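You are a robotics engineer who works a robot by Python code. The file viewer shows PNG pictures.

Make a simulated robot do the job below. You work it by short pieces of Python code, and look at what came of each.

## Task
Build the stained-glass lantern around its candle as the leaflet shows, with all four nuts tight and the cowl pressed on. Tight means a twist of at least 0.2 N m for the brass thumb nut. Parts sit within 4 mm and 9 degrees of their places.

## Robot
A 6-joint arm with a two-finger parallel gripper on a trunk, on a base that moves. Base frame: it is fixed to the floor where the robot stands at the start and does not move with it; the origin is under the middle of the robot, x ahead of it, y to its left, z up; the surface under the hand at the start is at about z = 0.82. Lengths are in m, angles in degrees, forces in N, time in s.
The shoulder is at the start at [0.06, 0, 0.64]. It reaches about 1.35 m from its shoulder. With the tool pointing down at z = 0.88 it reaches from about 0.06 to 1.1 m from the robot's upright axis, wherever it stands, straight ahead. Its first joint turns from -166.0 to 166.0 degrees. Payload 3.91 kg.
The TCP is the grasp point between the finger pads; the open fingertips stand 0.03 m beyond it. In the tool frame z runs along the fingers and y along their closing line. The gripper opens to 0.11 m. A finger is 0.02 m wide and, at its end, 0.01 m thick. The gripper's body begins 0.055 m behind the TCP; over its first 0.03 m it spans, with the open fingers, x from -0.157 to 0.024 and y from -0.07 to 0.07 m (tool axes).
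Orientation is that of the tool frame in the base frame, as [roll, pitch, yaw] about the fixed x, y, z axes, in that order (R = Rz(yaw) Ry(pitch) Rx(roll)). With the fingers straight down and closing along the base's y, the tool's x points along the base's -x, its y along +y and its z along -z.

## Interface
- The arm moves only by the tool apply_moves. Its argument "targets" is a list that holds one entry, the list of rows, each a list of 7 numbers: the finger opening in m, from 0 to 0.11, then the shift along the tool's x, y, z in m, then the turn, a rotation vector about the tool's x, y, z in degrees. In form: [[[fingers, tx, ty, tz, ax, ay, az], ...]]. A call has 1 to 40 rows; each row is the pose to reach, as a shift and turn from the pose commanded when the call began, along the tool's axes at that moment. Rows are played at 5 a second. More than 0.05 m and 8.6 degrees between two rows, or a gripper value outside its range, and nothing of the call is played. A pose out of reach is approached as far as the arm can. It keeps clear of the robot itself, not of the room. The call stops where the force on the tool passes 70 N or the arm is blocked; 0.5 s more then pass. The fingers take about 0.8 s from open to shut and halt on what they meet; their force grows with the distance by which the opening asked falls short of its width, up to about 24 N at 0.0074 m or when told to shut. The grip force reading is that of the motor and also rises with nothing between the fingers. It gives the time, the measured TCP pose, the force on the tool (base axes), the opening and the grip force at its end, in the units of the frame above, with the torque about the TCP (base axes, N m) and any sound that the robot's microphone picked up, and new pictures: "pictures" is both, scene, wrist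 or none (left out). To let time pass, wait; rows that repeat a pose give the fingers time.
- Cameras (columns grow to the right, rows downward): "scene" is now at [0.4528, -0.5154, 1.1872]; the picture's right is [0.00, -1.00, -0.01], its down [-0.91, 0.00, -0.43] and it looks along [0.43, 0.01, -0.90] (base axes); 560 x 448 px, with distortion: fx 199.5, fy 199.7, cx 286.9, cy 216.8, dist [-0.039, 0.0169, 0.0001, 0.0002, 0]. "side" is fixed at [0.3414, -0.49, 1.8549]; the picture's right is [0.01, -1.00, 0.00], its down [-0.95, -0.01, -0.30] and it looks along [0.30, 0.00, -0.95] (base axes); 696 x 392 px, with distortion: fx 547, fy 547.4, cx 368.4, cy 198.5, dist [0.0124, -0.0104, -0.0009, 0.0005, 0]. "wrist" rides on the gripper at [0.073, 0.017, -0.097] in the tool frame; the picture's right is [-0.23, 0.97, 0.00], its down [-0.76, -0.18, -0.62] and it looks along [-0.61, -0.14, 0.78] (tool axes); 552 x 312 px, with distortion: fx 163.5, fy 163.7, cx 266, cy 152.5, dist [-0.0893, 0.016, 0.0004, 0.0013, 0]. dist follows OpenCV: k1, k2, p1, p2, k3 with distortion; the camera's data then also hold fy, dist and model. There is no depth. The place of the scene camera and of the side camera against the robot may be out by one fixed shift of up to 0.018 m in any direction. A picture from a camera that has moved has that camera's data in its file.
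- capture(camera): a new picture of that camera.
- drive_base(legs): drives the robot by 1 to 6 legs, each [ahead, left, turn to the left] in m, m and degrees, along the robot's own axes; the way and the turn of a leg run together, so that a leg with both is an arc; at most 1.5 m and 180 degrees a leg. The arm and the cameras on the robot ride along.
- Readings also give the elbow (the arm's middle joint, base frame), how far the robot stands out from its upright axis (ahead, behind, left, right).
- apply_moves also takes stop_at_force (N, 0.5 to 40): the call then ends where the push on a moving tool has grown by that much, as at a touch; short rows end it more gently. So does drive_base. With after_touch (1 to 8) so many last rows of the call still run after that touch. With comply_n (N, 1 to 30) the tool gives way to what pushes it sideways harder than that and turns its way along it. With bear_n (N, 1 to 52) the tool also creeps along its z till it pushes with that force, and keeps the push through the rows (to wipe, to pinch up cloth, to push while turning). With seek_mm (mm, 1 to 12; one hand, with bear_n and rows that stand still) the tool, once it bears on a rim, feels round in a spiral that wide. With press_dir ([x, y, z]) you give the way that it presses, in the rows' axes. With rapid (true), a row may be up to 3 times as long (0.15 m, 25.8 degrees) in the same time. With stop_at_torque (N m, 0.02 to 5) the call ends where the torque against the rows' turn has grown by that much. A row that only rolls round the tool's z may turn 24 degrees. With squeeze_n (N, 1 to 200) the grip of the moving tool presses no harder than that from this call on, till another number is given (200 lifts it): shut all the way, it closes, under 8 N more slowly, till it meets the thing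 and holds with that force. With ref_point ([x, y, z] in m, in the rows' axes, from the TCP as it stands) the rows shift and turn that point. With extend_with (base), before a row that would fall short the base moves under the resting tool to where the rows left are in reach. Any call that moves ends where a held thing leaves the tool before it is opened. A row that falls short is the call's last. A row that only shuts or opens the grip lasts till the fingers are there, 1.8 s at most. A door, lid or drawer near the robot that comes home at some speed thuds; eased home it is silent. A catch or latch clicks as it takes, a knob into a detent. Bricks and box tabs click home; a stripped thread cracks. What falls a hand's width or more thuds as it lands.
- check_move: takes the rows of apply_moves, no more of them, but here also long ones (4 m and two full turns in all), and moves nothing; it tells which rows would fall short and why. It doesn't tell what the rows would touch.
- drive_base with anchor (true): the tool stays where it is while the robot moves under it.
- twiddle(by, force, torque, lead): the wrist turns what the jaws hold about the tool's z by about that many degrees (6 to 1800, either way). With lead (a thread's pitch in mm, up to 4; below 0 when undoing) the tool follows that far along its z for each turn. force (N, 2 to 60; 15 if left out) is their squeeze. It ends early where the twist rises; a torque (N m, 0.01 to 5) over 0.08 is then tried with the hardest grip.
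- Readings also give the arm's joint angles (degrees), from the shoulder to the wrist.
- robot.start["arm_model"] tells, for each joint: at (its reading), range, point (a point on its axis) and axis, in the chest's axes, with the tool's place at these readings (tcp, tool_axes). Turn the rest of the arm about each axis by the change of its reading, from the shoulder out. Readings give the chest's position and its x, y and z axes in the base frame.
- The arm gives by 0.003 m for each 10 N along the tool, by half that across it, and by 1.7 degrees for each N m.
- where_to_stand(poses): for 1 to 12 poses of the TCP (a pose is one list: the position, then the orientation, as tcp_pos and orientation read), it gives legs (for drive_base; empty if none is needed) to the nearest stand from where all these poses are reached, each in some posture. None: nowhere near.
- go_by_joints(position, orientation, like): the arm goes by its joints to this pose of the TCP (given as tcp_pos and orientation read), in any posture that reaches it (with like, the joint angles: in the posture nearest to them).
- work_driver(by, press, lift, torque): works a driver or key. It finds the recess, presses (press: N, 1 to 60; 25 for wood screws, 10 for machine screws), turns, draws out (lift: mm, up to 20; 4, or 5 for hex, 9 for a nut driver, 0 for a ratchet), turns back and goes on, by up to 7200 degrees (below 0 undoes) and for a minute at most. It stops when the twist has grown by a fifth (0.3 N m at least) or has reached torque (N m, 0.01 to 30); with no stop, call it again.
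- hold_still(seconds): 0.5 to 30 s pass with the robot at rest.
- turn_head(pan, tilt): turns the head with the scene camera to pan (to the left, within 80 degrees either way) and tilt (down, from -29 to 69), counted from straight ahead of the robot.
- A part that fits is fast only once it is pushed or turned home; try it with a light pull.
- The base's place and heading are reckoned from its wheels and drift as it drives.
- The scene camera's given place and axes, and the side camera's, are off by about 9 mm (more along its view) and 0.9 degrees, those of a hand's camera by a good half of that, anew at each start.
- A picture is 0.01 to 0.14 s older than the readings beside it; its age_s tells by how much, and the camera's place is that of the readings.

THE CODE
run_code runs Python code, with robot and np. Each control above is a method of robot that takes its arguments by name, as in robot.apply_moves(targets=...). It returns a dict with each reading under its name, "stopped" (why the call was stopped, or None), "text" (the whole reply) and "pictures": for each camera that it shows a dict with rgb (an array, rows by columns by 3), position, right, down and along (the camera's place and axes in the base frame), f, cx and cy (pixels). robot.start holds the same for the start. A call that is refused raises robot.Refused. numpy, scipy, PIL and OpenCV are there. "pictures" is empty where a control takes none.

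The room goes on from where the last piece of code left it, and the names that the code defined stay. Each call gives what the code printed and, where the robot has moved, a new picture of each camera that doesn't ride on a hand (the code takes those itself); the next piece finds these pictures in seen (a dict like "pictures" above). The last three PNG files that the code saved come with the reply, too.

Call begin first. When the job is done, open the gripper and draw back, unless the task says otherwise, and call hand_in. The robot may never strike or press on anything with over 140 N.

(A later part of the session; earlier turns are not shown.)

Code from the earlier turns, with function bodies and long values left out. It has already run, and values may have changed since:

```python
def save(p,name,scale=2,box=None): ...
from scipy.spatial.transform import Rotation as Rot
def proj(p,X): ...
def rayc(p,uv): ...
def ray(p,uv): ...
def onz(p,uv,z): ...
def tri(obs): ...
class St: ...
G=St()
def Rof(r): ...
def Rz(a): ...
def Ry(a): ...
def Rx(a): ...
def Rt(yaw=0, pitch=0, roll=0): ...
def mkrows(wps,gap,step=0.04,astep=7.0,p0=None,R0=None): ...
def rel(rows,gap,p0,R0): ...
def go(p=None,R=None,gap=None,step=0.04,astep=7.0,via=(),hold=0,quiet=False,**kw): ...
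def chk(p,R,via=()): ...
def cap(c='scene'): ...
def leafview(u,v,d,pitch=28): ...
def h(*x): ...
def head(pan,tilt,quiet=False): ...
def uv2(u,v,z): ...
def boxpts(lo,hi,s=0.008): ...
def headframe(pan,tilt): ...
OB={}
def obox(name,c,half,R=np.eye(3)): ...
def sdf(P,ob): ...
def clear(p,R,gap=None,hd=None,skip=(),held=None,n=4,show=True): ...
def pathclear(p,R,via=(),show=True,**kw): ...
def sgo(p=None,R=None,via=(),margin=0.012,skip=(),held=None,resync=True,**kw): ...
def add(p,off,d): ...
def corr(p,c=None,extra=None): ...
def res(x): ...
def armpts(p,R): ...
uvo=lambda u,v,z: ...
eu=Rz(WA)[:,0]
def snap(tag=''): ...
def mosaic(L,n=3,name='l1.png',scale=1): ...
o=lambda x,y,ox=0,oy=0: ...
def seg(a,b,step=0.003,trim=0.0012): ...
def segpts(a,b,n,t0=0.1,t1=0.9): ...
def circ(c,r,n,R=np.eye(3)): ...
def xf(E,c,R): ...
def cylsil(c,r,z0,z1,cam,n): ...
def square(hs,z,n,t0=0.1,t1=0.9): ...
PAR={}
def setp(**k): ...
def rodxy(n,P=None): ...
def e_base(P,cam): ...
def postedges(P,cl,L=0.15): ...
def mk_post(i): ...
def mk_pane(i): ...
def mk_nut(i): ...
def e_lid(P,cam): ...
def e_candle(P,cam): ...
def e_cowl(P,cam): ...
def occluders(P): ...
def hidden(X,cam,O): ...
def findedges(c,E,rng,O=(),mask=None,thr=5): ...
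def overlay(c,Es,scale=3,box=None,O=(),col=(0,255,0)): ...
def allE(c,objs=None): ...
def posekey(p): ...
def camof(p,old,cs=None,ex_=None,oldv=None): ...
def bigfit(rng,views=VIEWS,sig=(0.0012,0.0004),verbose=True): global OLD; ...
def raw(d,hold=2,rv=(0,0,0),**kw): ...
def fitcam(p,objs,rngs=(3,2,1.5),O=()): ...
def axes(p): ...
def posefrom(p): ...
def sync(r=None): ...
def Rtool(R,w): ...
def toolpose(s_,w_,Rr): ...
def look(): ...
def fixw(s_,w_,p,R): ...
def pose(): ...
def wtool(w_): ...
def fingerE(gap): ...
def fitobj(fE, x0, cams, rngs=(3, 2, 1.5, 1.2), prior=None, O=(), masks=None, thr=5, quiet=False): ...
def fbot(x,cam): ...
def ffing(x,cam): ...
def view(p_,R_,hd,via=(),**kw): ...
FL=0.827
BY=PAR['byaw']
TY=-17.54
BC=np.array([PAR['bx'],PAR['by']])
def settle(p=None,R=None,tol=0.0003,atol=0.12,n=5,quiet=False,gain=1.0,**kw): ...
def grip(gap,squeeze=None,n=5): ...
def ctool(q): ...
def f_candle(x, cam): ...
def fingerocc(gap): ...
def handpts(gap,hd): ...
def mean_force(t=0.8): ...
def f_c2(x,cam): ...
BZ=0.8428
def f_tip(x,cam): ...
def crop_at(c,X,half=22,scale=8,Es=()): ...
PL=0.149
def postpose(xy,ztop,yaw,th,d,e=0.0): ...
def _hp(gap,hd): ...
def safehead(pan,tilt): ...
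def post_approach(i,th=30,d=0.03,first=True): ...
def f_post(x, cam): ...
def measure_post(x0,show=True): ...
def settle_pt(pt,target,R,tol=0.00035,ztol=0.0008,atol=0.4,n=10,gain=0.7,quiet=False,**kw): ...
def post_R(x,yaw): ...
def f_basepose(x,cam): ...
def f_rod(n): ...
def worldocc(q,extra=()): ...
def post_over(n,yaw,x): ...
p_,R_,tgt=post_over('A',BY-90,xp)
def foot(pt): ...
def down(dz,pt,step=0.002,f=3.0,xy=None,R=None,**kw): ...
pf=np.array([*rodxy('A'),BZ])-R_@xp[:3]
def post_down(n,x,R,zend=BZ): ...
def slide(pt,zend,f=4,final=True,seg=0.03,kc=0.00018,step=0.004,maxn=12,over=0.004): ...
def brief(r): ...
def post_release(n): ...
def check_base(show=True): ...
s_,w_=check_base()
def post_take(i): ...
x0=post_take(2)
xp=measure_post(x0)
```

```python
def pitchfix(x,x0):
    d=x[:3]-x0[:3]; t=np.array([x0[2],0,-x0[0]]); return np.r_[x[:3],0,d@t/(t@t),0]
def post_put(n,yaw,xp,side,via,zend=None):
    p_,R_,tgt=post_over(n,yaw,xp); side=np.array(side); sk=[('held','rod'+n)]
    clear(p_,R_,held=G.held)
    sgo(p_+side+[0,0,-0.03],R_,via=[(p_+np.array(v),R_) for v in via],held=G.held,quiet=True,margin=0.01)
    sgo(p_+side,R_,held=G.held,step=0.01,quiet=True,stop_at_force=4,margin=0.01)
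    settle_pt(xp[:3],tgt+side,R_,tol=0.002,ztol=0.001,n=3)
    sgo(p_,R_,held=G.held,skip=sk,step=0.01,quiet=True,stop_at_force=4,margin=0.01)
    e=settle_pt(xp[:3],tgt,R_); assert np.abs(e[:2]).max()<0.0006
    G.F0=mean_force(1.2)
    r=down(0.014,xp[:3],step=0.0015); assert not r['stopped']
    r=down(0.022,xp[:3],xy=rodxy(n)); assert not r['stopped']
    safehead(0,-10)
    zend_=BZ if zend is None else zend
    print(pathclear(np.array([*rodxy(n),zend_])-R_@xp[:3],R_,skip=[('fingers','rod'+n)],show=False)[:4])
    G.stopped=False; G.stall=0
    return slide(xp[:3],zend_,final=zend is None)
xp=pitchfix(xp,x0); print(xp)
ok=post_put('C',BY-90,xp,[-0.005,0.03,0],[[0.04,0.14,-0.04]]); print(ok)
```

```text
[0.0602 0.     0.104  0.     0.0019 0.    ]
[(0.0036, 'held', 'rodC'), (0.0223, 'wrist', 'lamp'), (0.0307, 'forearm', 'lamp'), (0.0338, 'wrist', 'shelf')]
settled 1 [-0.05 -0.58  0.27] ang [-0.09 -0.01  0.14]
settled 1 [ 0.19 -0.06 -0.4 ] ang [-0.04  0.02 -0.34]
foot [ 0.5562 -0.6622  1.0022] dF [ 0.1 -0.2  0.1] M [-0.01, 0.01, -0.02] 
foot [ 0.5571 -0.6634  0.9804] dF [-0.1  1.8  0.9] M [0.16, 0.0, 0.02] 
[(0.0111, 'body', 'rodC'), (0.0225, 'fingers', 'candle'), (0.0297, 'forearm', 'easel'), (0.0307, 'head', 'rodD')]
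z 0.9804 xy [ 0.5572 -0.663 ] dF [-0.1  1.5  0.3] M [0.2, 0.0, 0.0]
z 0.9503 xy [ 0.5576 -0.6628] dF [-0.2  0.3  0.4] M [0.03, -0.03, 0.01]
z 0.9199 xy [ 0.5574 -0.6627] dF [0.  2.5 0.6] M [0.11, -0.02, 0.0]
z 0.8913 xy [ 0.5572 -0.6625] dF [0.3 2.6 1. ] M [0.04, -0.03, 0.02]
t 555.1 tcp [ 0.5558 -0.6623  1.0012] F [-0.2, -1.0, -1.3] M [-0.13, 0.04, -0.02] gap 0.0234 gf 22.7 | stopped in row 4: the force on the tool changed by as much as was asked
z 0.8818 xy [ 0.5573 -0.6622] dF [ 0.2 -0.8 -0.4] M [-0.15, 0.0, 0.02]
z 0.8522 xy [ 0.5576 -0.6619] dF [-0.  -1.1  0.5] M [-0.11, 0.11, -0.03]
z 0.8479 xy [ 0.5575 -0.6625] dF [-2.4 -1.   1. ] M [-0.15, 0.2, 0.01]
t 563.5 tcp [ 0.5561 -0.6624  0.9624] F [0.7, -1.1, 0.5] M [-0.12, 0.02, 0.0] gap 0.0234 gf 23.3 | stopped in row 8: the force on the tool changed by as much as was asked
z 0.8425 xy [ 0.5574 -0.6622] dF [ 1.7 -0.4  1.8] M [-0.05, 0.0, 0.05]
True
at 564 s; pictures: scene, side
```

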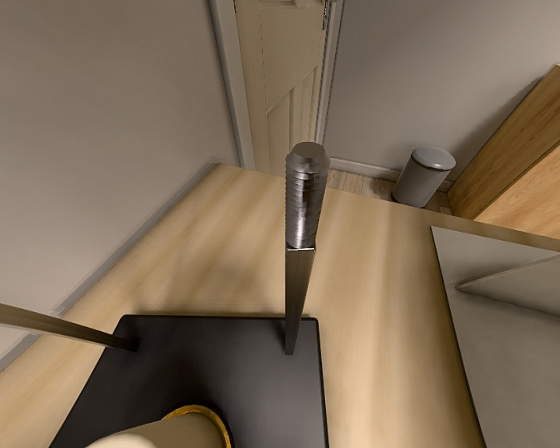

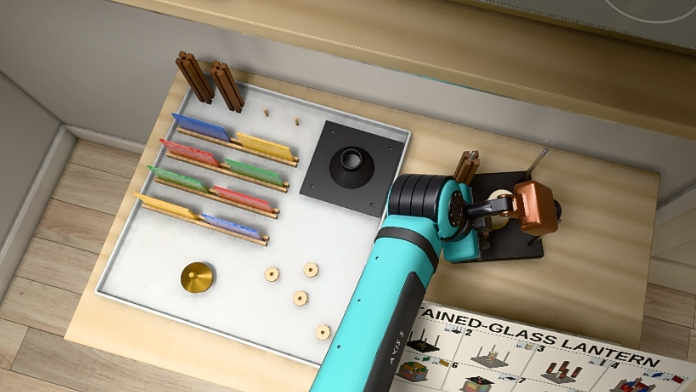

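```python
post_release('C')
safehead(0,0); check_base()
sgo((0.62,-0.50,1.07),Rt(-60,20),quiet=True)
post_approach(1,th=29,d=0.018); x0=post_take(1); xp=measure_post(x0); xp=pitchfix(xp,x0); print(xp)
p_,R_,tgt=post_over('B',BY-90,xp); clear(p_,R_,held=G.held)
for z in (BZ,BZ+0.005,BZ+0.01,BZ+0.015): clear(np.array([*rodxy('B'),z])-R_@xp[:3],R_,hd=(0,-10),skip=[('fingers','rodB')])
```

```text
t 565.5 tcp [ 0.5572 -0.663   0.9618] F [1.0, 0.9, -0.8] M [-0.02, -0.02, -0.02] gap 0.0456 gf 0.0 | 
n [94, 83] med 0.25 x [ 0.6202 -0.7193  3.8161] sd [0.0001 0.0001 0.0722]
base shift mm [-0.1 -0.4] deg 0.14
settled 6 [ 0.53  0.37 -0.39] ang [0.02 0.15 0.2 ]
t 595.6 tcp [ 0.8526 -0.2188  0.957 ] F [-0.3, 0.3, -0.4] M [0.0, -0.01, 0.02] gap 0.0241 gf 3.7 | 
t 597.0 tcp [ 0.8529 -0.2187  0.957 ] F [0.8, 0.0, 0.5] M [-0.01, 0.03, 0.0] gap 0.0234 gf 23.8 | 
expected [0.064  0.0008 0.1142]
n [70, 45] med 0.23 x [0.0637 0.0003 0.115  0.0037 0.005  0.0037] sd [0.0002 0.0001 0.0003 0.0015 0.0022 0.0023]
[ 0.0637  0.0003  0.115   0.     -0.0045  0.    ]
[(0.0036, 'held', 'rodB'), (0.0131, 'wrist', 'shelf'), (0.022, 'forearm', 'lamp'), (0.0234, 'forearm', 'shelf')]
[(-0.0002, 'wcam', 'rodA'), (0.0138, 'wcam', 'PA'), (0.0202, 'body', 'rodB'), (0.0304, 'head', 'wall')]
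[(0.0005, 'wcam', 'rodA'), (0.0188, 'wcam', 'PA'), (0.0248, 'body', 'rodB'), (0.0304, 'head', 'wall')]
[(0.0036, 'wcam', 'rodA'), (0.0238, 'wcam', 'PA'), (0.029, 'body', 'rodB'), (0.0304, 'head', 'wall')]
[(0.0086, 'wcam', 'rodA'), (0.0288, 'wcam', 'PA'), (0.0304, 'head', 'wall'), (0.0333, 'body', 'rodB')]
at 605 s; pictures: scene, side, l1.png
```

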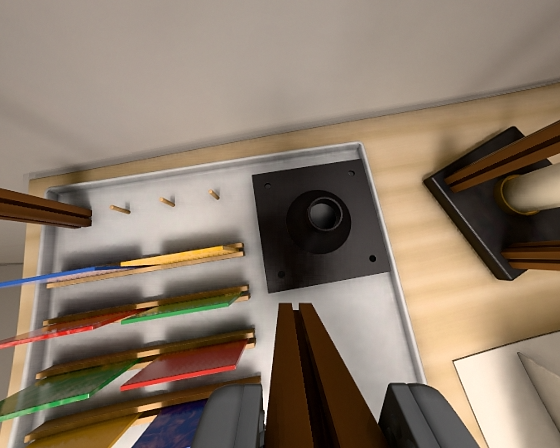

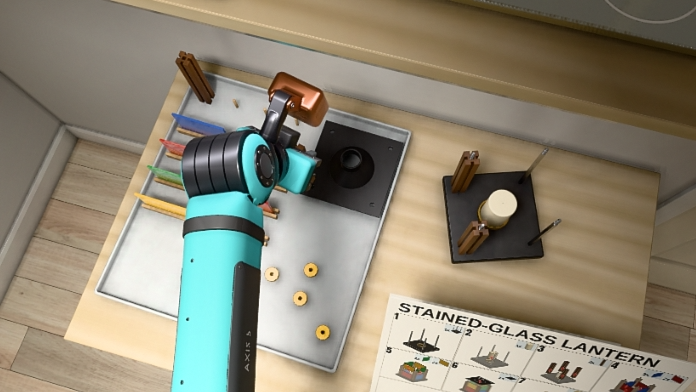

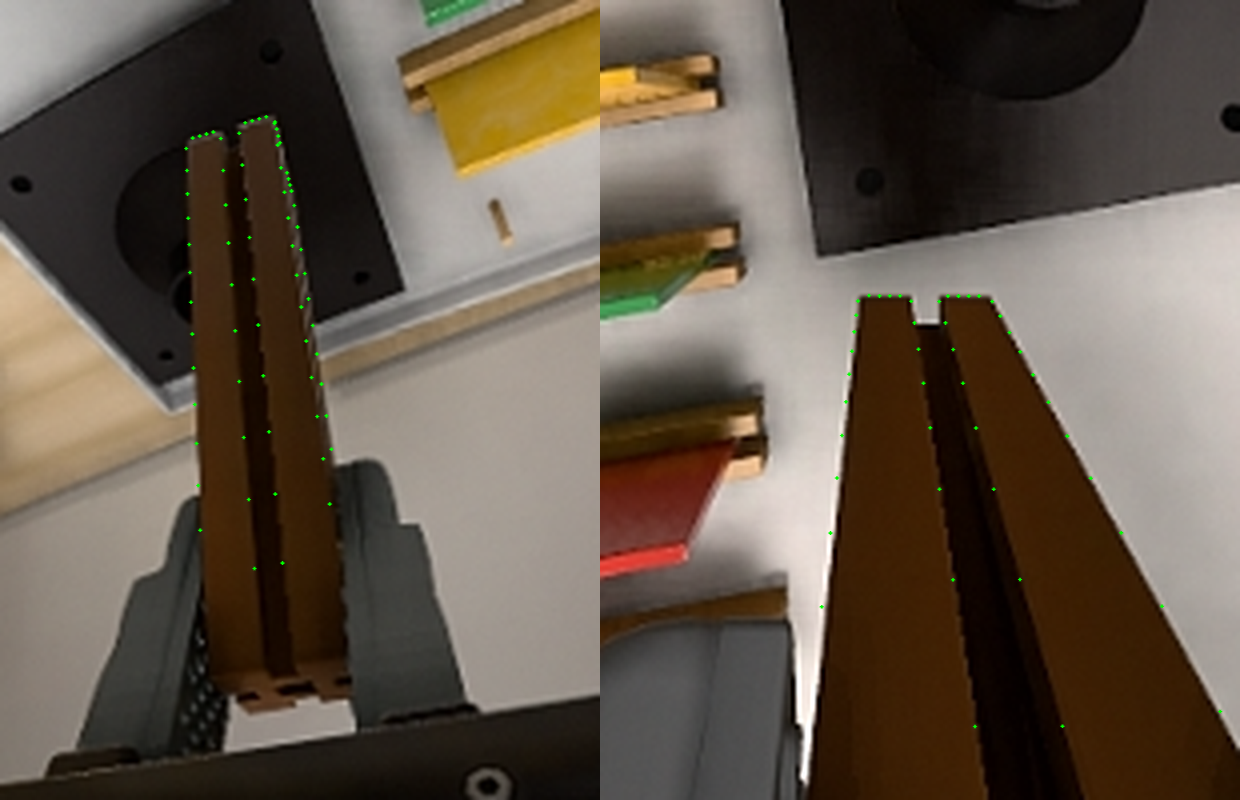

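```python
mid=np.r_[BC-rodxy('B'),0]
ok=post_put('B',BY-90,xp,[-0.015,0.027,0],[mid+[-0.01,0.2,-0.05],mid+[0,0,-0.04]],zend=BZ+0.012); print(ok)
s_,w_=look(); save(w_,'l1.png',2.5)
```

```text
[(0.0036, 'held', 'rodB'), (0.0131, 'wrist', 'shelf'), (0.022, 'forearm', 'lamp'), (0.0234, 'forearm', 'shelf')]
settled 0 [0.66 0.21 0.59] ang [-0.1  -0.21  0.16]
settled 7 [-0.2   0.19 -0.39] ang [-0.   -0.01  0.11]
foot [ 0.6839 -0.7752  1.0008] dF [-0.  -0.1 -0.1] M [0.03, 0.0, -0.01] 
foot [ 0.6841 -0.7748  0.9795] dF [-0.1 -0.1 -0. ] M [0.06, 0.0, -0.02] 
[(0.0056, 'wcam', 'rodA'), (0.0221, 'head', 'switch'), (0.0258, 'wcam', 'PA'), (0.03, 'head', 'wall')]
z 0.9796 xy [ 0.6841 -0.7748] dF [-0.4  0.5 -0.1] M [0.02, 0.0, 0.02]
z 0.9499 xy [ 0.6843 -0.7751] dF [-0.3  0.4 -0.2] M [0.06, -0.02, 0.02]
z 0.9193 xy [ 0.685  -0.7745] dF [-0.1 -0.1 -0.4] M [-0.04, -0.02, 0.03]
z 0.8894 xy [ 0.6841 -0.7748] dF [ 0.6  0.3 -0.4] M [0.02, -0.19, 0.02]
t 642.4 tcp [ 0.6851 -0.7752  1.0089] F [0.5, 1.1, -0.2] M [0.03, -0.09, -0.02] gap 0.0234 gf 23.4 | stopped in row 5: the force on the tool changed by as much as was asked
z 0.8780 xy [ 0.684  -0.7747] dF [ 0.3  0.2 -0.4] M [0.01, -0.05, -0.01]
t 644.5 tcp [ 0.6837 -0.7739  1.0052] F [0.7, 0.4, -0.4] M [-0.04, -0.05, -0.02] gap 0.0234 gf 23.6 | stopped in row 4: the force on the tool changed by as much as was asked
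z 0.8740 xy [ 0.6837 -0.7746] dF [-2.6  1.5 -0.9] M [0.04, -0.05, 0.0]
z 0.8555 xy [ 0.6838 -0.7745] dF [0.4 0.3 0.2] M [0.02, -0.16, 0.02]
True
at 648 s; pictures: scene, side, l1.png
```

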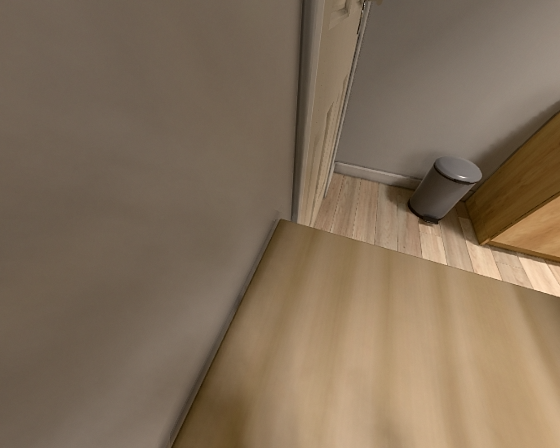

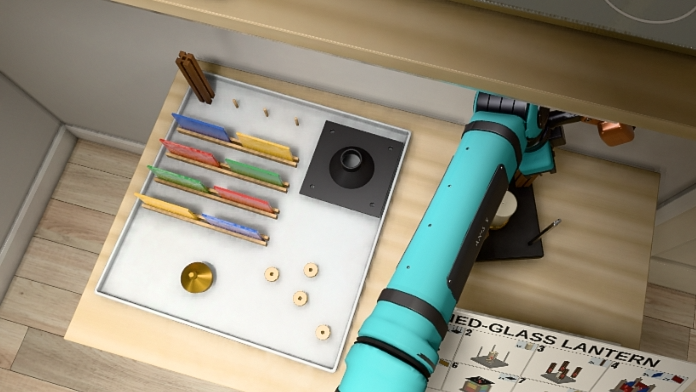

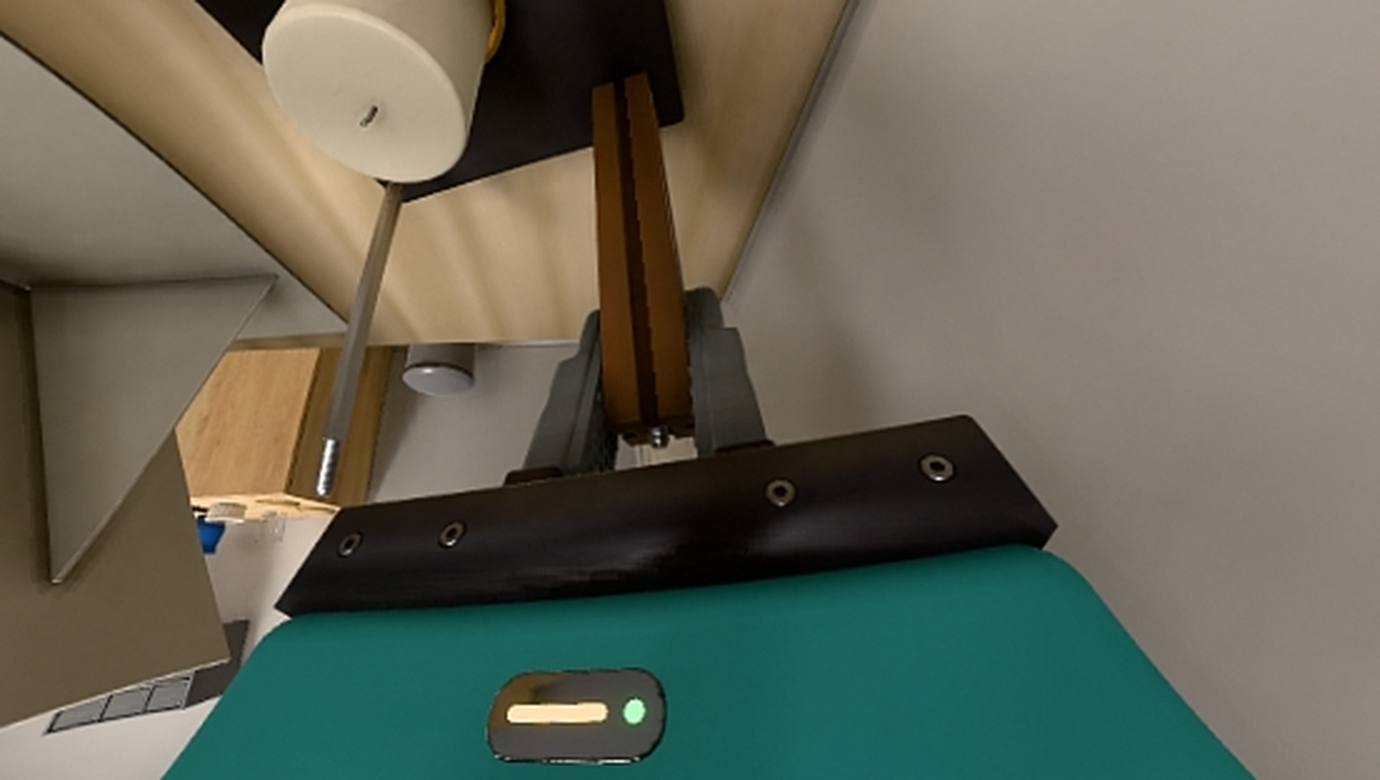

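```python
post_release('B')
sgo((0.64,-0.66,1.08),Rt(BY-90,20),quiet=True)
safehead(0,0); s_,w_=check_base(); save(s_,'l2.png',2)
sgo((0.64,-0.50,1.07),Rt(-60,20),quiet=True)
post_approach(0,th=29,d=0.03); x0=post_take(0); xp=measure_post(x0); xp=pitchfix(xp,x0); print(xp)
p_,R_,tgt=post_over('D',BY,xp); clear(p_,R_,held=G.held,n=6)
for z in (BZ,BZ+0.05,BZ+0.1): clear(np.array([*rodxy('D'),z])-R_@xp[:3],R_,hd=(0,-10),skip=[('fingers','rodD')],n=6)
```

```text
t 649.0 tcp [ 0.6854 -0.775   0.9865] F [0.1, -1.0, 0.6] M [-0.02, 0.03, 0.0] gap 0.0458 gf 0.0 | 
n [92, 54] med 0.17 x [ 0.6205 -0.7189  3.7824] sd [0.0001 0.0001 0.0613]
base shift mm [0.1 0. ] deg 0.11
settled 6 [-0.1  -0.4  -0.45] ang [ 0.01 -0.08 -0.02]
t 682.4 tcp [ 0.8725 -0.1556  0.9459] F [0.2, -0.2, -0.3] M [0.0, 0.03, 0.01] gap 0.024 gf 3.4 | 
t 683.3 tcp [ 0.8727 -0.156   0.946 ] F [-0.4, 0.5, 0.1] M [0.0, -0.01, 0.01] gap 0.0237 gf 22.6 | 
expected [0.0576 0.0006 0.1041]
n [67, 40] med 0.22 x [ 0.0577 -0.      0.1051  0.0041  0.0141  0.0016] sd [0.0002 0.0001 0.0002 0.0016 0.0028 0.0024]
[ 0.0577 -0.      0.1051  0.     -0.0031  0.    ]
[(0.0036, 'held', 'rodD'), (0.0372, 'wrist', 'shelf'), (0.0515, 'wrist', 'brk0'), (0.0544, 'forearm', 'shelf'), (0.0602, 'wrist', 'lamp'), (0.0697, 'head', 'brk0')]
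[(0.0106, 'body', 'rodD'), (0.0216, 'fingers', 'candle'), (0.0256, 'forearm', 'easel'), (0.0275, 'head', 'rodB'), (0.0319, 'wrist', 'easel'), (0.0377, 'head', 'PB')]
[(0.0365, 'wcam', 'easel'), (0.0541, 'body', 'rodD'), (0.0622, 'fingers', 'candle'), (0.0669, 'forearm', 'easel'), (0.0679, 'head', 'rodB'), (0.0684, 'wrist', 'easel')]
[(0.0378, 'wcam', 'easel'), (0.0888, 'head', 'wall'), (0.0946, 'fingers', 'PC'), (0.096, 'fingers', 'rodC'), (0.0971, 'body', 'easel'), (0.0978, 'fingers', 'PB')]
at 692 s; pictures: scene, side, l2.png, l1.png
```

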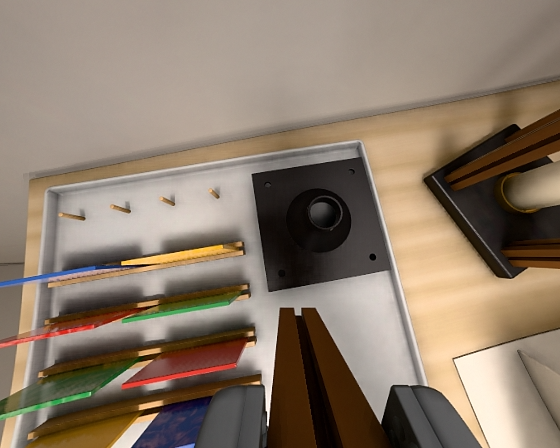

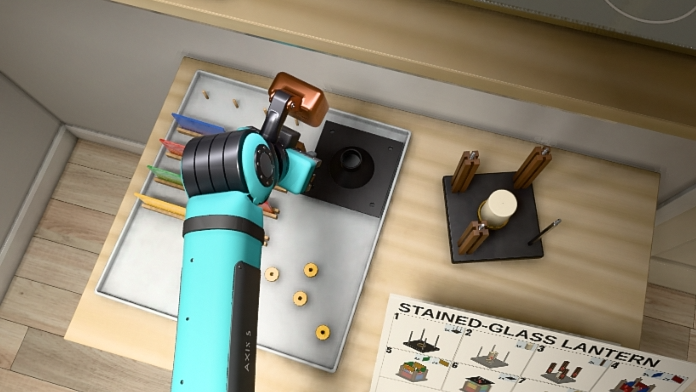

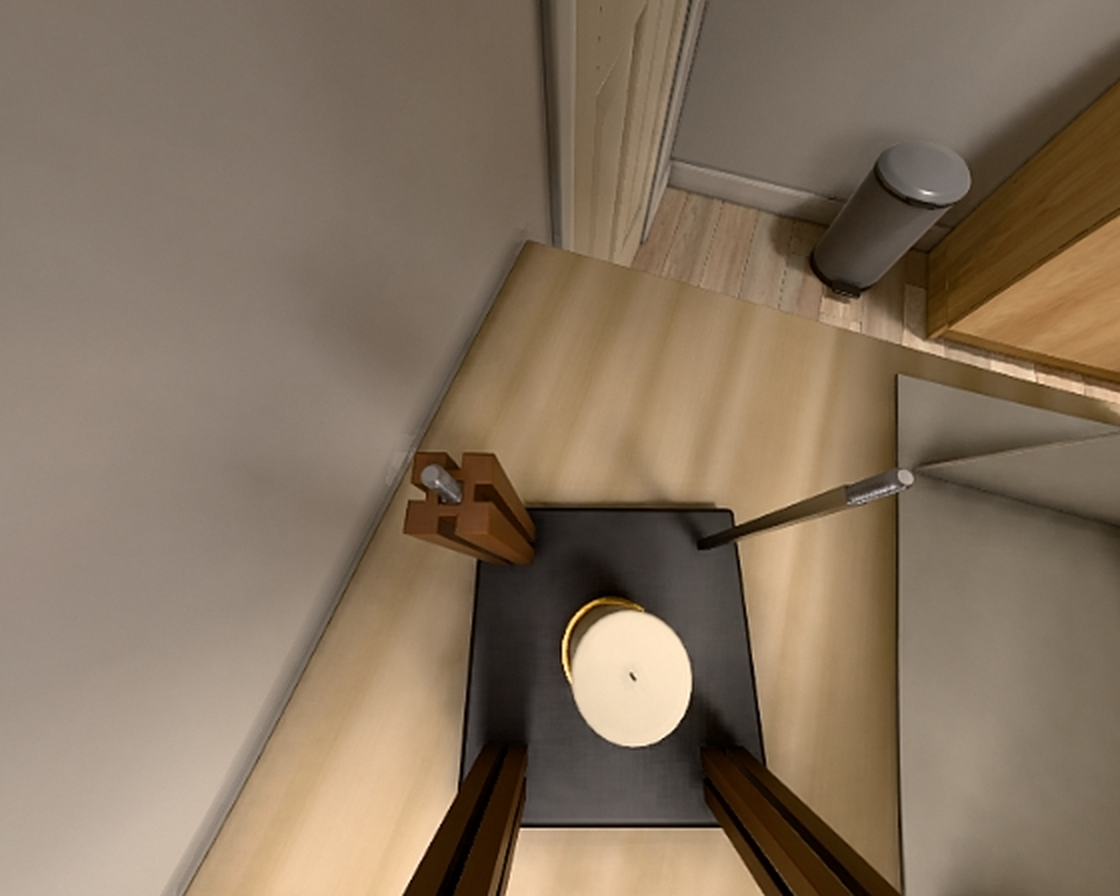

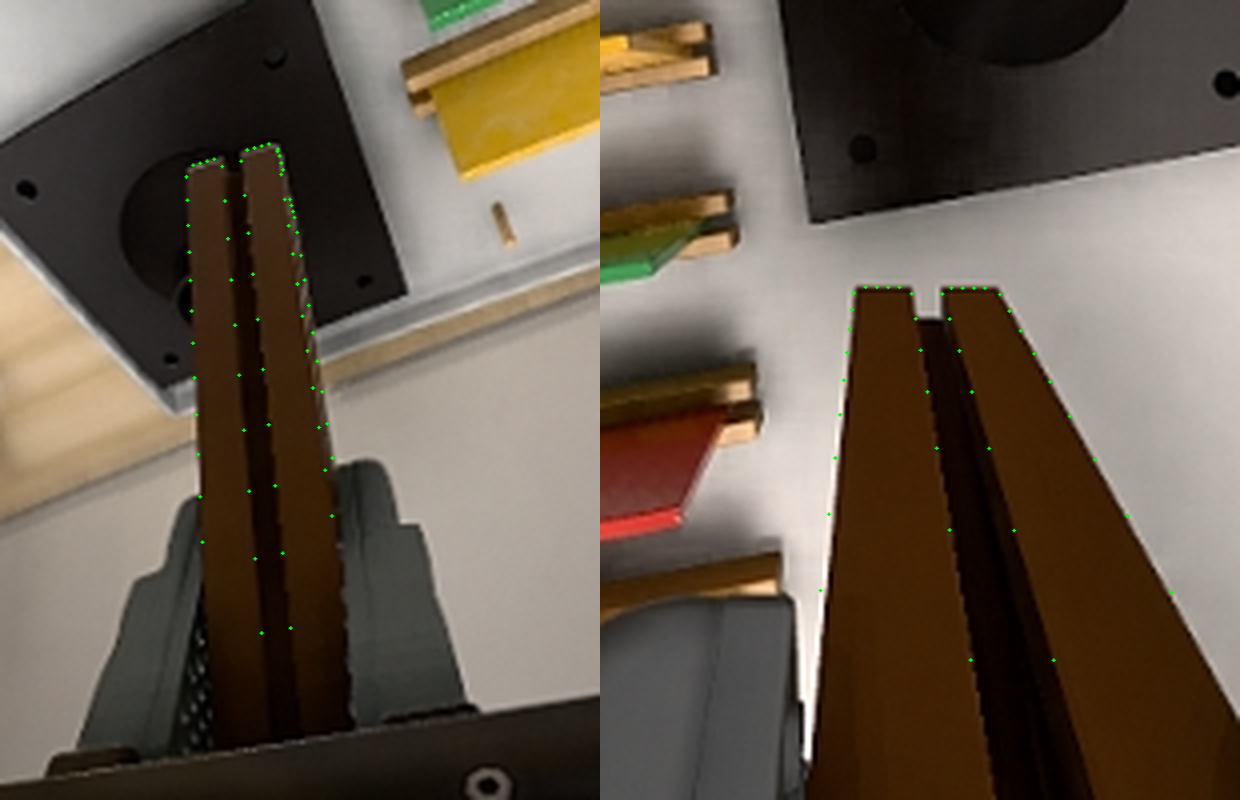

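```python
mid=np.r_[BC-rodxy('D'),0]
ok=post_put('D',BY,xp,[0.018,0.025,0],[mid+[-0.012,0.2,-0.035],mid+[0,0,-0.03]]); print(ok)
s_,w_=look(); save(w_,'l1.png',2.5)
```

```text
[(0.0036, 'held', 'rodD'), (0.0372, 'wrist', 'shelf'), (0.0515, 'wrist', 'brk0'), (0.0544, 'forearm', 'shelf')]
Traceback (most recent call last):
  File "code58", line 3, in <module>
    ok=post_put('D',BY,xp,[0.018,0.025,0],[mid+[-0.012,0.2,-0.035],mid+[0,0,-0.03]]); print(ok)
  File "code54", line 7, in post_put
    sgo(p_+side+[0,0,-0.03],R_,via=[(p_+np.array(v),R_) for v in via],held=G.held,quiet=True,margin=0.01)
    ~~~^^^^^^^^^^^^^^^^^^^^^^^^^^^^^^^^^^^^^^^^^^^^^^^^^^^^^^^^^^^^^^^^^^^^^^^^^^^^^^^^^^^^^^^^^^^^^^^^^^
  File "code12", line 75, in sgo
    if out[0][0]<margin: raise RuntimeError('too near: %s'%out[:4])
                         ^^^^^^^^^^^^^^^^^^^^^^^^^^^^^^^^^^^^^^^^^^
RuntimeError: too near: [(0.0099, 'held', 'rodD'), (0.0357, 'held', 'PA'), (0.0362, 'held', 'PC'), (0.0438, 'wrist', 'lamp')]
at 692 s; pictures: none, as the robot has not moved
```

```python
ok=post_put('D',BY,xp,[0.024,0.03,0],[mid+[-0.012,0.2,-0.035],mid+[0,0,-0.03]]); print(ok)
s_,w_=look(); save(w_,'l1.png',2.5)
```

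```text
[(0.0036, 'held', 'rodD'), (0.0372, 'wrist', 'shelf'), (0.0515, 'wrist', 'brk0'), (0.0544, 'forearm', 'shelf')]
settled 0 [0.34 0.99 0.08] ang [0.39 0.01 0.07]
settled 0 [ 0.14  0.   -0.61] ang [-0.03 -0.07  0.06]
foot [ 0.5653 -0.7829  1.0009] dF [0.4 0.2 0.3] M [0.0, 0.02, -0.01] 
foot [ 0.5638 -0.783   0.9785] dF [1.  0.1 0.5] M [0.01, -0.1, -0.03] 
[(0.0106, 'body', 'rodD'), (0.0216, 'fingers', 'candle'), (0.0256, 'forearm', 'easel'), (0.0275, 'head', 'rodB')]
z 0.9787 xy [ 0.5638 -0.7831] dF [ 0.9  0.2 -0. ] M [0.0, -0.14, 0.02]
z 0.9486 xy [ 0.5641 -0.7828] dF [ 0.3 -0.2 -0.1] M [-0.07, -0.13, -0.03]
z 0.9186 xy [ 0.5641 -0.7831] dF [0.3 0.3 0. ] M [0.04, -0.05, -0.04]
z 0.8884 xy [ 0.5641 -0.783 ] dF [ 1.  -0.3  0.3] M [0.03, -0.12, 0.04]
z 0.8594 xy [ 0.5637 -0.7828] dF [ 1.3 -1.7  0.5] M [0.0, -0.17, 0.01]
z 0.8461 xy [ 0.5639 -0.7835] dF [ 0.1  0.3 -0.2] M [0.02, 0.02, 0.01]
t 728.0 tcp [ 0.5645 -0.7825  0.9624] F [-0.8, 1.2, -0.1] M [0.1, -0.04, 0.01] gap 0.0237 gf 23.7 | stopped in row 8: the force on the tool changed by as much as was asked
z 0.8423 xy [ 0.5639 -0.7831] dF [ 0.3  0.9 -0.2] M [0.09, -0.01, 0.03]
True
at 729 s; pictures: scene, side, l1.png
```

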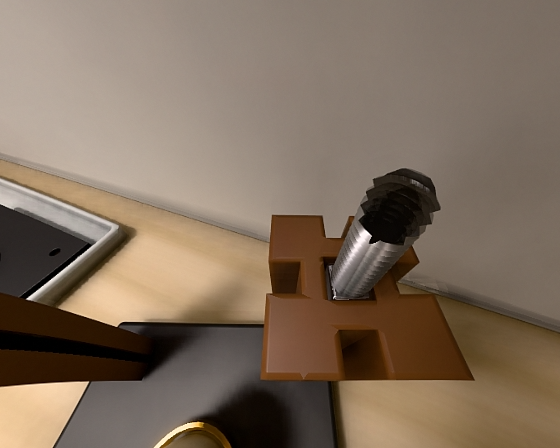

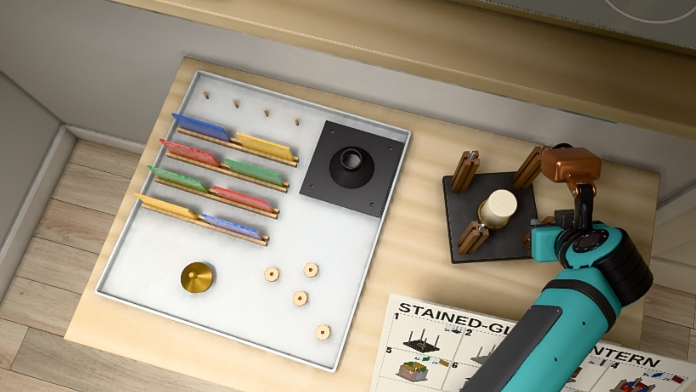

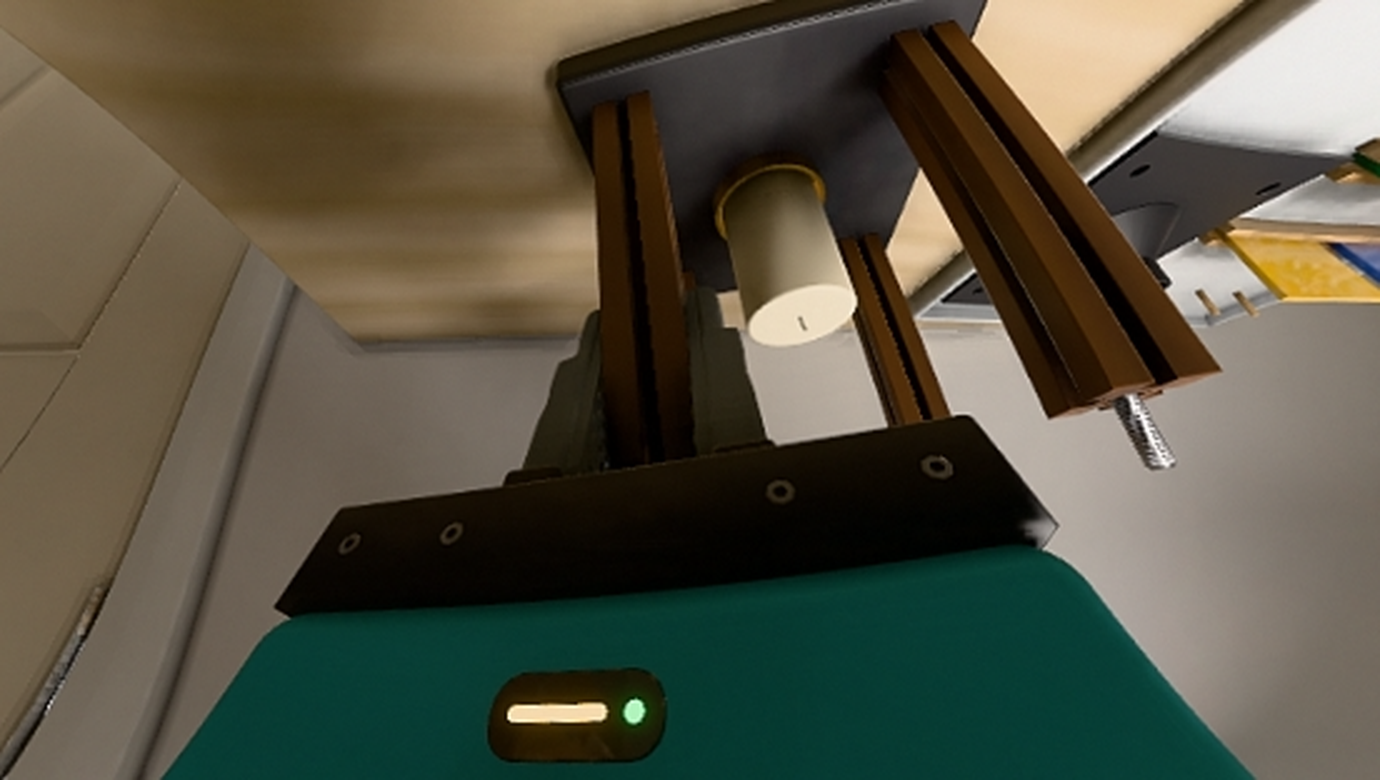

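```python
post_release('D')
sgo((0.57,-0.74,1.10),Rt(BY,5),quiet=True)
def topviews():
    V=[]
    safehead(0,0)
    for p_,yaw in [((0.545,-0.72,1.105),BY),((0.62,-0.615,1.10),BY-90)]:
        sgo(p_,Rt(yaw),quiet=True); G.last=robot.hold_still(seconds=0.7); V+=list(look())
    return V
def fit_posts(V,show=True):
    out={}; cams=[corr(q) for q in V]
    for n in 'ABCD':
        def f(x,cam):
            E=postedges(PAR,None); E=E[8:-32]
            return xf(E,np.array([x[0],x[1],x[3]]),Rz(x[2]))
        O=[OB['rod'+m] for m in 'ABCD']; O=[(c,h_+[0.0005,0.0005,0],R) for c,h_,R in O]
        x,sd=fitobj(f,[*rodxy(n),BY,BZ+PL],cams[::2],prior=[0.001,0.001,5,0.002],O=O,quiet=True,thr=4,rngs=(4,3,2,1.5)); out[n]=x
        print(n,'off mm',((x[:2]-rodxy(n))*1000).round(2),'yaw',round(x[2]-BY,1),'z',round(x[3],4))
    if show: mosaic([crop_at(c,[*rodxy(n),BZ+PL],45,4,[xf(postedges(PAR,None)[8:-32],np.array([*out[n][:2],out[n][3]]),Rz(out[n][2]))]) for c in cams[::2] for n in 'ABCD'],n=4)
    return out
V=topviews(); PT_=fit_posts(V); save(V[2],'l2.png',2)
```

```text
t 730.0 tcp [ 0.564  -0.7827  0.9621] F [0.4, 0.1, 0.1] M [-0.04, 0.01, 0.02] gap 0.0456 gf 0.1 | 
A off mm [-0.27  0.1 ] yaw 0.3 z 0.9916
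B off mm [0.13 0.17] yaw 0.3 z 0.9916
C off mm [-0.24  0.68] yaw -0.1 z 0.992
D off mm [-0.59 -0.29] yaw 0.0 z 0.992
at 743 s; pictures: scene, side, l1.png, l2.png
```

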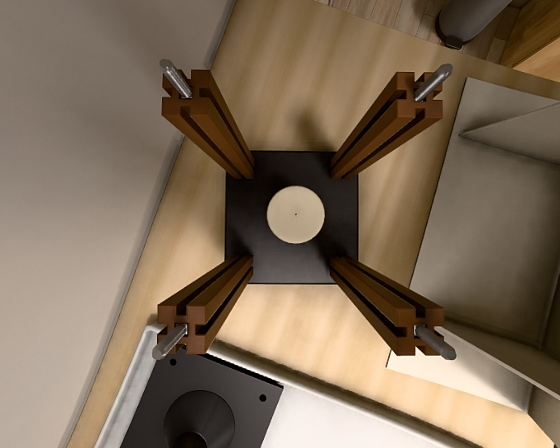

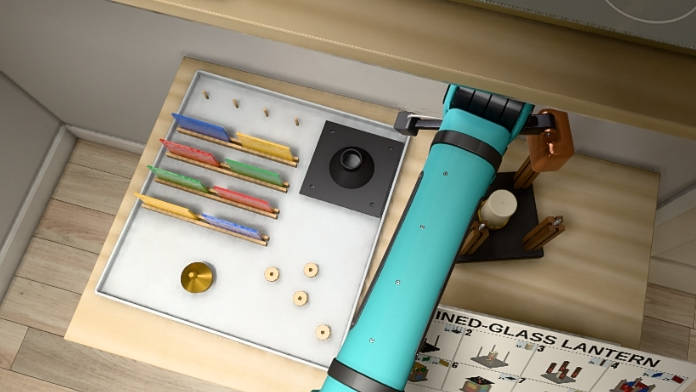

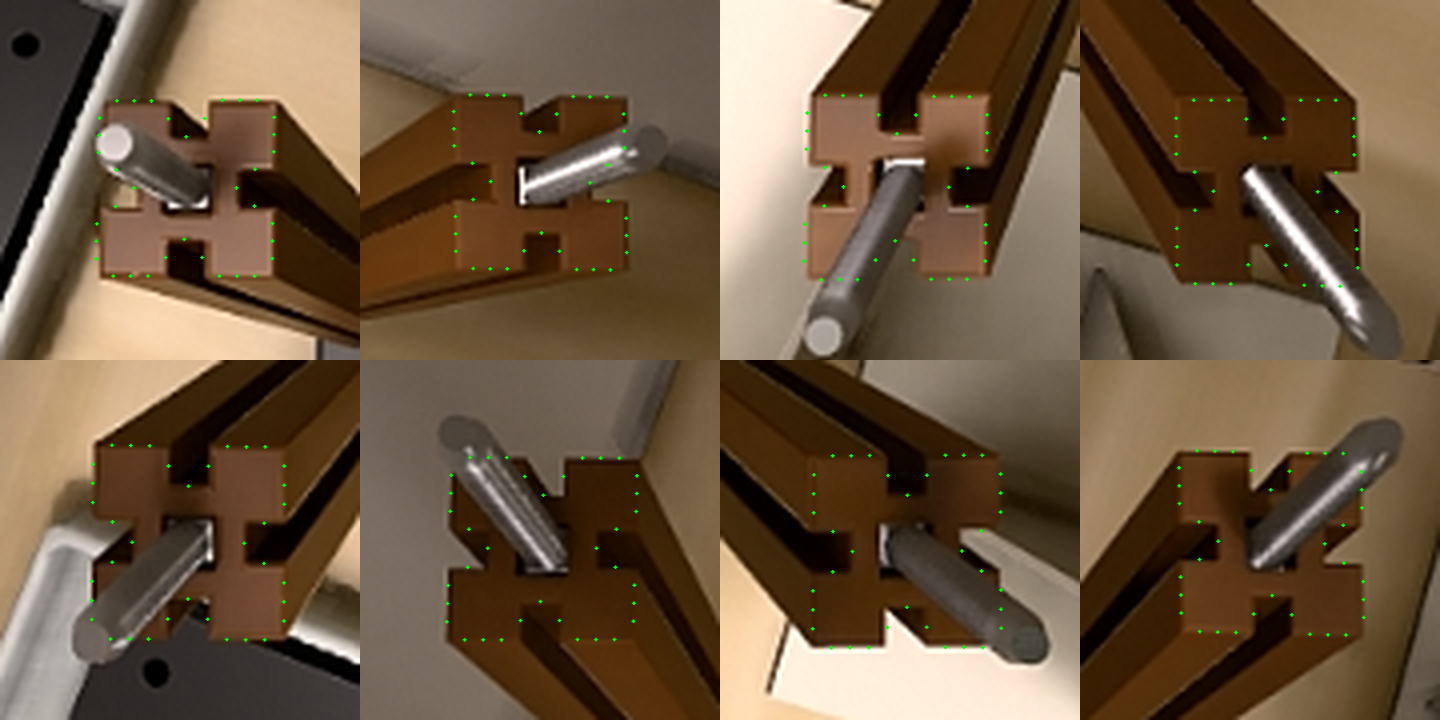

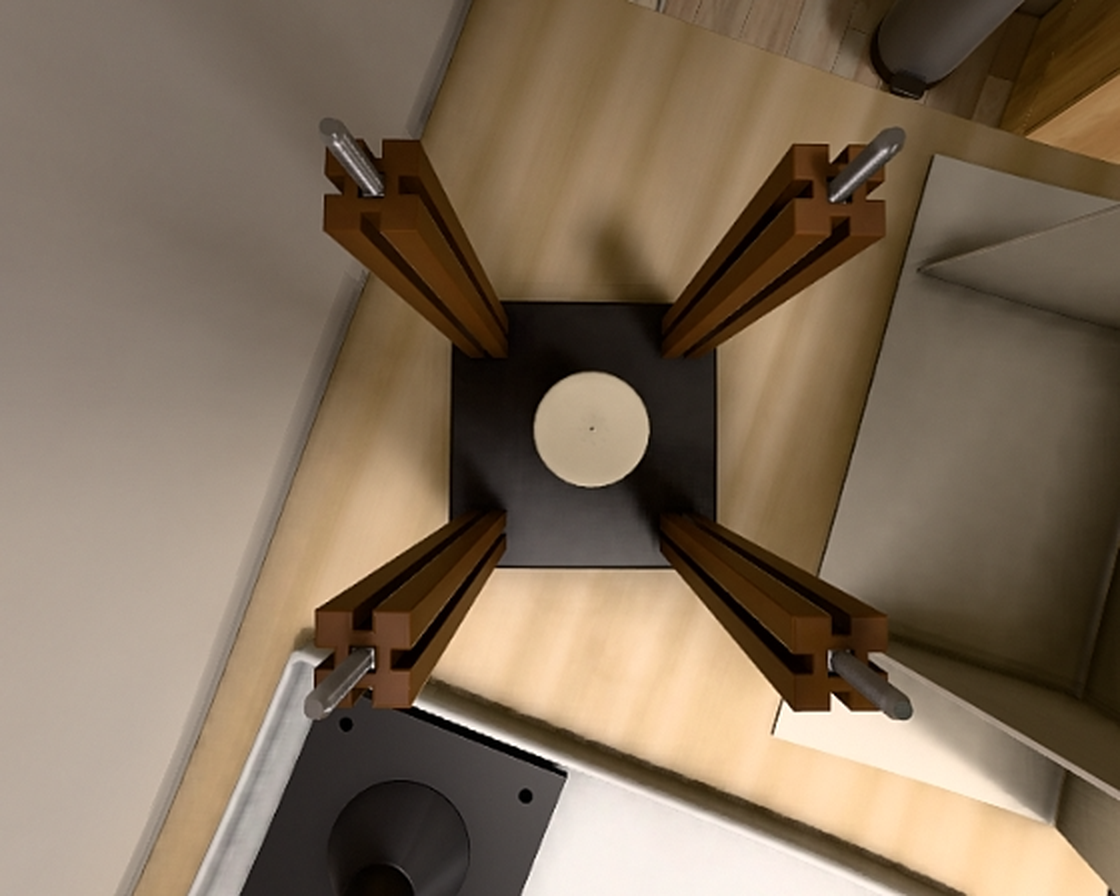

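```python
PW,PTK,PH=0.0516,0.0019,0.0735
SIDES={'back':('A','B',BY+90),'front':('C','D',BY+90),'left':('A','C',BY),'right':('B','D',BY)}
def slot(side,P=None):
    a_,b_,yaw=SIDES[side]; P=PT_ if P is None else P
    pa,pb=P[a_],P[b_]; d=pb[:2]-pa[:2]; d/=np.linalg.norm(d)
    ga=pa[:2]+Rz(pa[2]-BY)[:2,:2]@d*0.0093; gb=pb[:2]-Rz(pb[2]-BY)[:2,:2]@d*0.0093
    ang=np.degrees(np.arctan2(*(gb-ga)[::-1])); ang=yaw+((ang-yaw+90)%180-90)
    return (ga+gb)/2,ang,np.linalg.norm(pb[:2]-pa[:2])-0.014
DEP=0.015
for sd_ in SIDES:
    c,ang,span=slot(sd_); print(sd_,c,round(ang,2),round(span,4))
    for hd in ((0,-15),(80,0),(-80,0)):
        print('    ',hd,clear([*c,BZ+PH+0.03-DEP],Rt(ang),gap=0.012,hd=hd,show=False)[:4])
def boxsil(hf,cam,n=(8,8,8),t0=0.06,t1=0.94,creases=False):
    E=[]
    for ax in range(3):
        a_,b_=[k for k in range(3) if k!=ax]
        for sa in (1,-1):
            for sb in (1,-1):
                p0=np.zeros(3); p0[a_]=sa*hf[a_]; p0[b_]=sb*hf[b_]; p1=p0.copy(); p0[ax]=-hf[ax]; p1[ax]=hf[ax]
                e=segpts(p0,p1,n[ax],*((t0,t1) if n[ax]>2 else (0.35,0.65))); fa,fb=cam[a_]*sa>hf[a_],cam[b_]*sb>hf[b_]
                if not ((fa!=fb) or (creases and fa and fb)): e[:,:3]=cam+(cam-e[:,:3])
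                E.append(e)
    return np.vstack(E)
def f_pane(x,cam):
    R=Rot.from_rotvec(x[3:6]).as_matrix(); c=x[:3]-R@[0,0,PH/2]; l=R.T@(cam-c)
    return xf(boxsil([PW,PTK,PH/2],l,(16,2,12)),c,R)
def pane_take(i):
    c=np.array([PAR['g%dx'%i],PAR['g%dy'%i]]); R=Rt(TY+90); p_=np.array([*c,FL+PH+0.03-DEP]); sk=[('fingers','pane%d'%i)]
    sgo(p_+[0,0,0.04],R,via=[(np.r_[c*0.6+np.array([0.6,-0.4])*0.4,1.04],R)],gap=0.018,quiet=True)
    settle(p_+[0,0,0.025],R,tol=0.001,atol=1,n=3,quiet=True)
    sgo(p_,R,skip=sk,step=0.005,quiet=True,stop_at_force=4)
    settle(p_,R,tol=0.0004,atol=0.3,gain=0.7,n=8)
    grip(0.0,12,6); sync()
    x0=np.r_[G.R.T@(np.array([*c,FL])-G.p),Rot.from_matrix(G.R.T@R).as_rotvec()]; x0[3]=x0[5]=0; x0[1]=0
    OB.pop('pane%d'%i); G.held=boxpts([-PW,-PTK,-PH],[PW,PTK,0],0.004)+x0[:3]
    r=go(G.p+[0,0,0.03],step=0.004,quiet=True,stop_at_force=8); assert not r['stopped']
    grip(0.0,200,2)
    sgo(G.p+[0,0,0.09],held=G.held,quiet=True,margin=0.008)
    print('expected',x0); return x0
def measure_pane(x0,show=True):
    G.last=robot.hold_still(seconds=0.5); s_,w_=look(); cs,cw=ctool(s_),ctool(w_); O=fingerocc(0.004)
    x,sd=fitobj(f_pane,x0,[cw,cs],prior=[0.002,0.001,0.001,0.01,0.02,0.01],O=O,rngs=(3,2,1.5),thr=4)
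    if show:
        save(np.hstack([overlay(cw,[f_pane(x,cw['position'])],4,(190,0,340,224),O=O),overlay(cs,[f_pane(x,cs['position'])],2,(180,0,400,448),O=O)]),'l1.png',1)
    return x
sgo((0.62,-0.45,1.08),Rt(0),quiet=True); safehead(0,-15)
x0=pane_take(5)
sgo((0.6,-0.36,1.06),Rt(80),held=G.held,quiet=True); safehead(0,10)
xg=measure_pane(x0)
```

```text
back [ 0.6802 -0.715 ] 93.81 0.1059
     (0, -15) [(0.0129, 'fingers', 'candle'), (0.0193, 'head', 'rodA'), (0.0194, 'wcam', 'rodB'), (0.0238, 'body', 'PA')]
     (80, 0) [(0.0129, 'fingers', 'candle'), (0.0143, 'head', 'PC'), (0.0194, 'wcam', 'rodB'), (0.0203, 'head', 'rodC')]
     (-80, 0) [(0.0129, 'fingers', 'candle'), (0.0194, 'wcam', 'rodB'), (0.0238, 'body', 'PA'), (0.0241, 'body', 'PB')]
front [ 0.5601 -0.7226] 93.49 0.1069
     (0, -15) [(0.0134, 'fingers', 'candle'), (0.0193, 'head', 'rodC'), (0.0194, 'wcam', 'rodD'), (0.0237, 'body', 'PC')]
     (80, 0) [(0.0041, 'head', 'easel'), (0.0134, 'fingers', 'candle'), (0.0194, 'wcam', 'rodD'), (0.0237, 'body', 'PC')]
     (-80, 0) [(0.0134, 'fingers', 'candle'), (0.0143, 'head', 'PA'), (0.0194, 'wcam', 'rodD'), (0.0204, 'head', 'rodA')]
left [ 0.6163 -0.6587] 3.38 0.1059
     (0, -15) [(0.0133, 'fingers', 'candle'), (0.0189, 'head', 'rodA'), (0.0197, 'wcam', 'rodC'), (0.0237, 'body', 'PC')]
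     (80, 0) [(0.0133, 'fingers', 'candle'), (0.0197, 'wcam', 'rodC'), (0.0237, 'body', 'PC'), (0.0242, 'body', 'PA')]
     (-80, 0) [(0.0133, 'fingers', 'candle'), (0.0138, 'head', 'PB'), (0.0197, 'head', 'rodB'), (0.0197, 'wcam', 'rodC')]
right [ 0.624  -0.7789] 3.84 0.1067
     (0, -15) [(-0.0041, 'head', 'wall'), (0.013, 'fingers', 'candle'), (0.0189, 'head', 'rodB'), (0.0197, 'wcam', 'rodD')]
     (80, 0) [(0.013, 'fingers', 'candle'), (0.014, 'head', 'PA'), (0.0197, 'wcam', 'rodD'), (0.0199, 'head', 'rodA')]
     (-80, 0) [(-0.0035, 'head', 'wall'), (0.013, 'fingers', 'candle'), (0.0197, 'wcam', 'rodD'), (0.0237, 'body', 'PD')]
settled 5 [-0.38 -0.19  0.16] ang [-0.11 -0.03  0.21]
t 763.0 tcp [ 0.6408 -0.2554  0.9148] F [-1.0, 0.7, -0.2] M [0.02, 0.0, -0.01] gap 0.0036 gf 12.1 | 
t 765.6 tcp [ 0.6424 -0.2572  0.9449] F [0.0, 0.5, -1.0] M [-0.03, -0.03, 0.0] gap 0.0034 gf 23.9 | 
expected [0.0004 0.     0.0888 0.     0.003  0.    ]
n [31, 25] med 0.18 x [-0.0007 -0.0001  0.0886  0.0046  0.0048  0.0026] sd [0.0002 0.0001 0.0004 0.0017 0.0058 0.0013]
at 770 s; pictures: scene, side, l1.png
```

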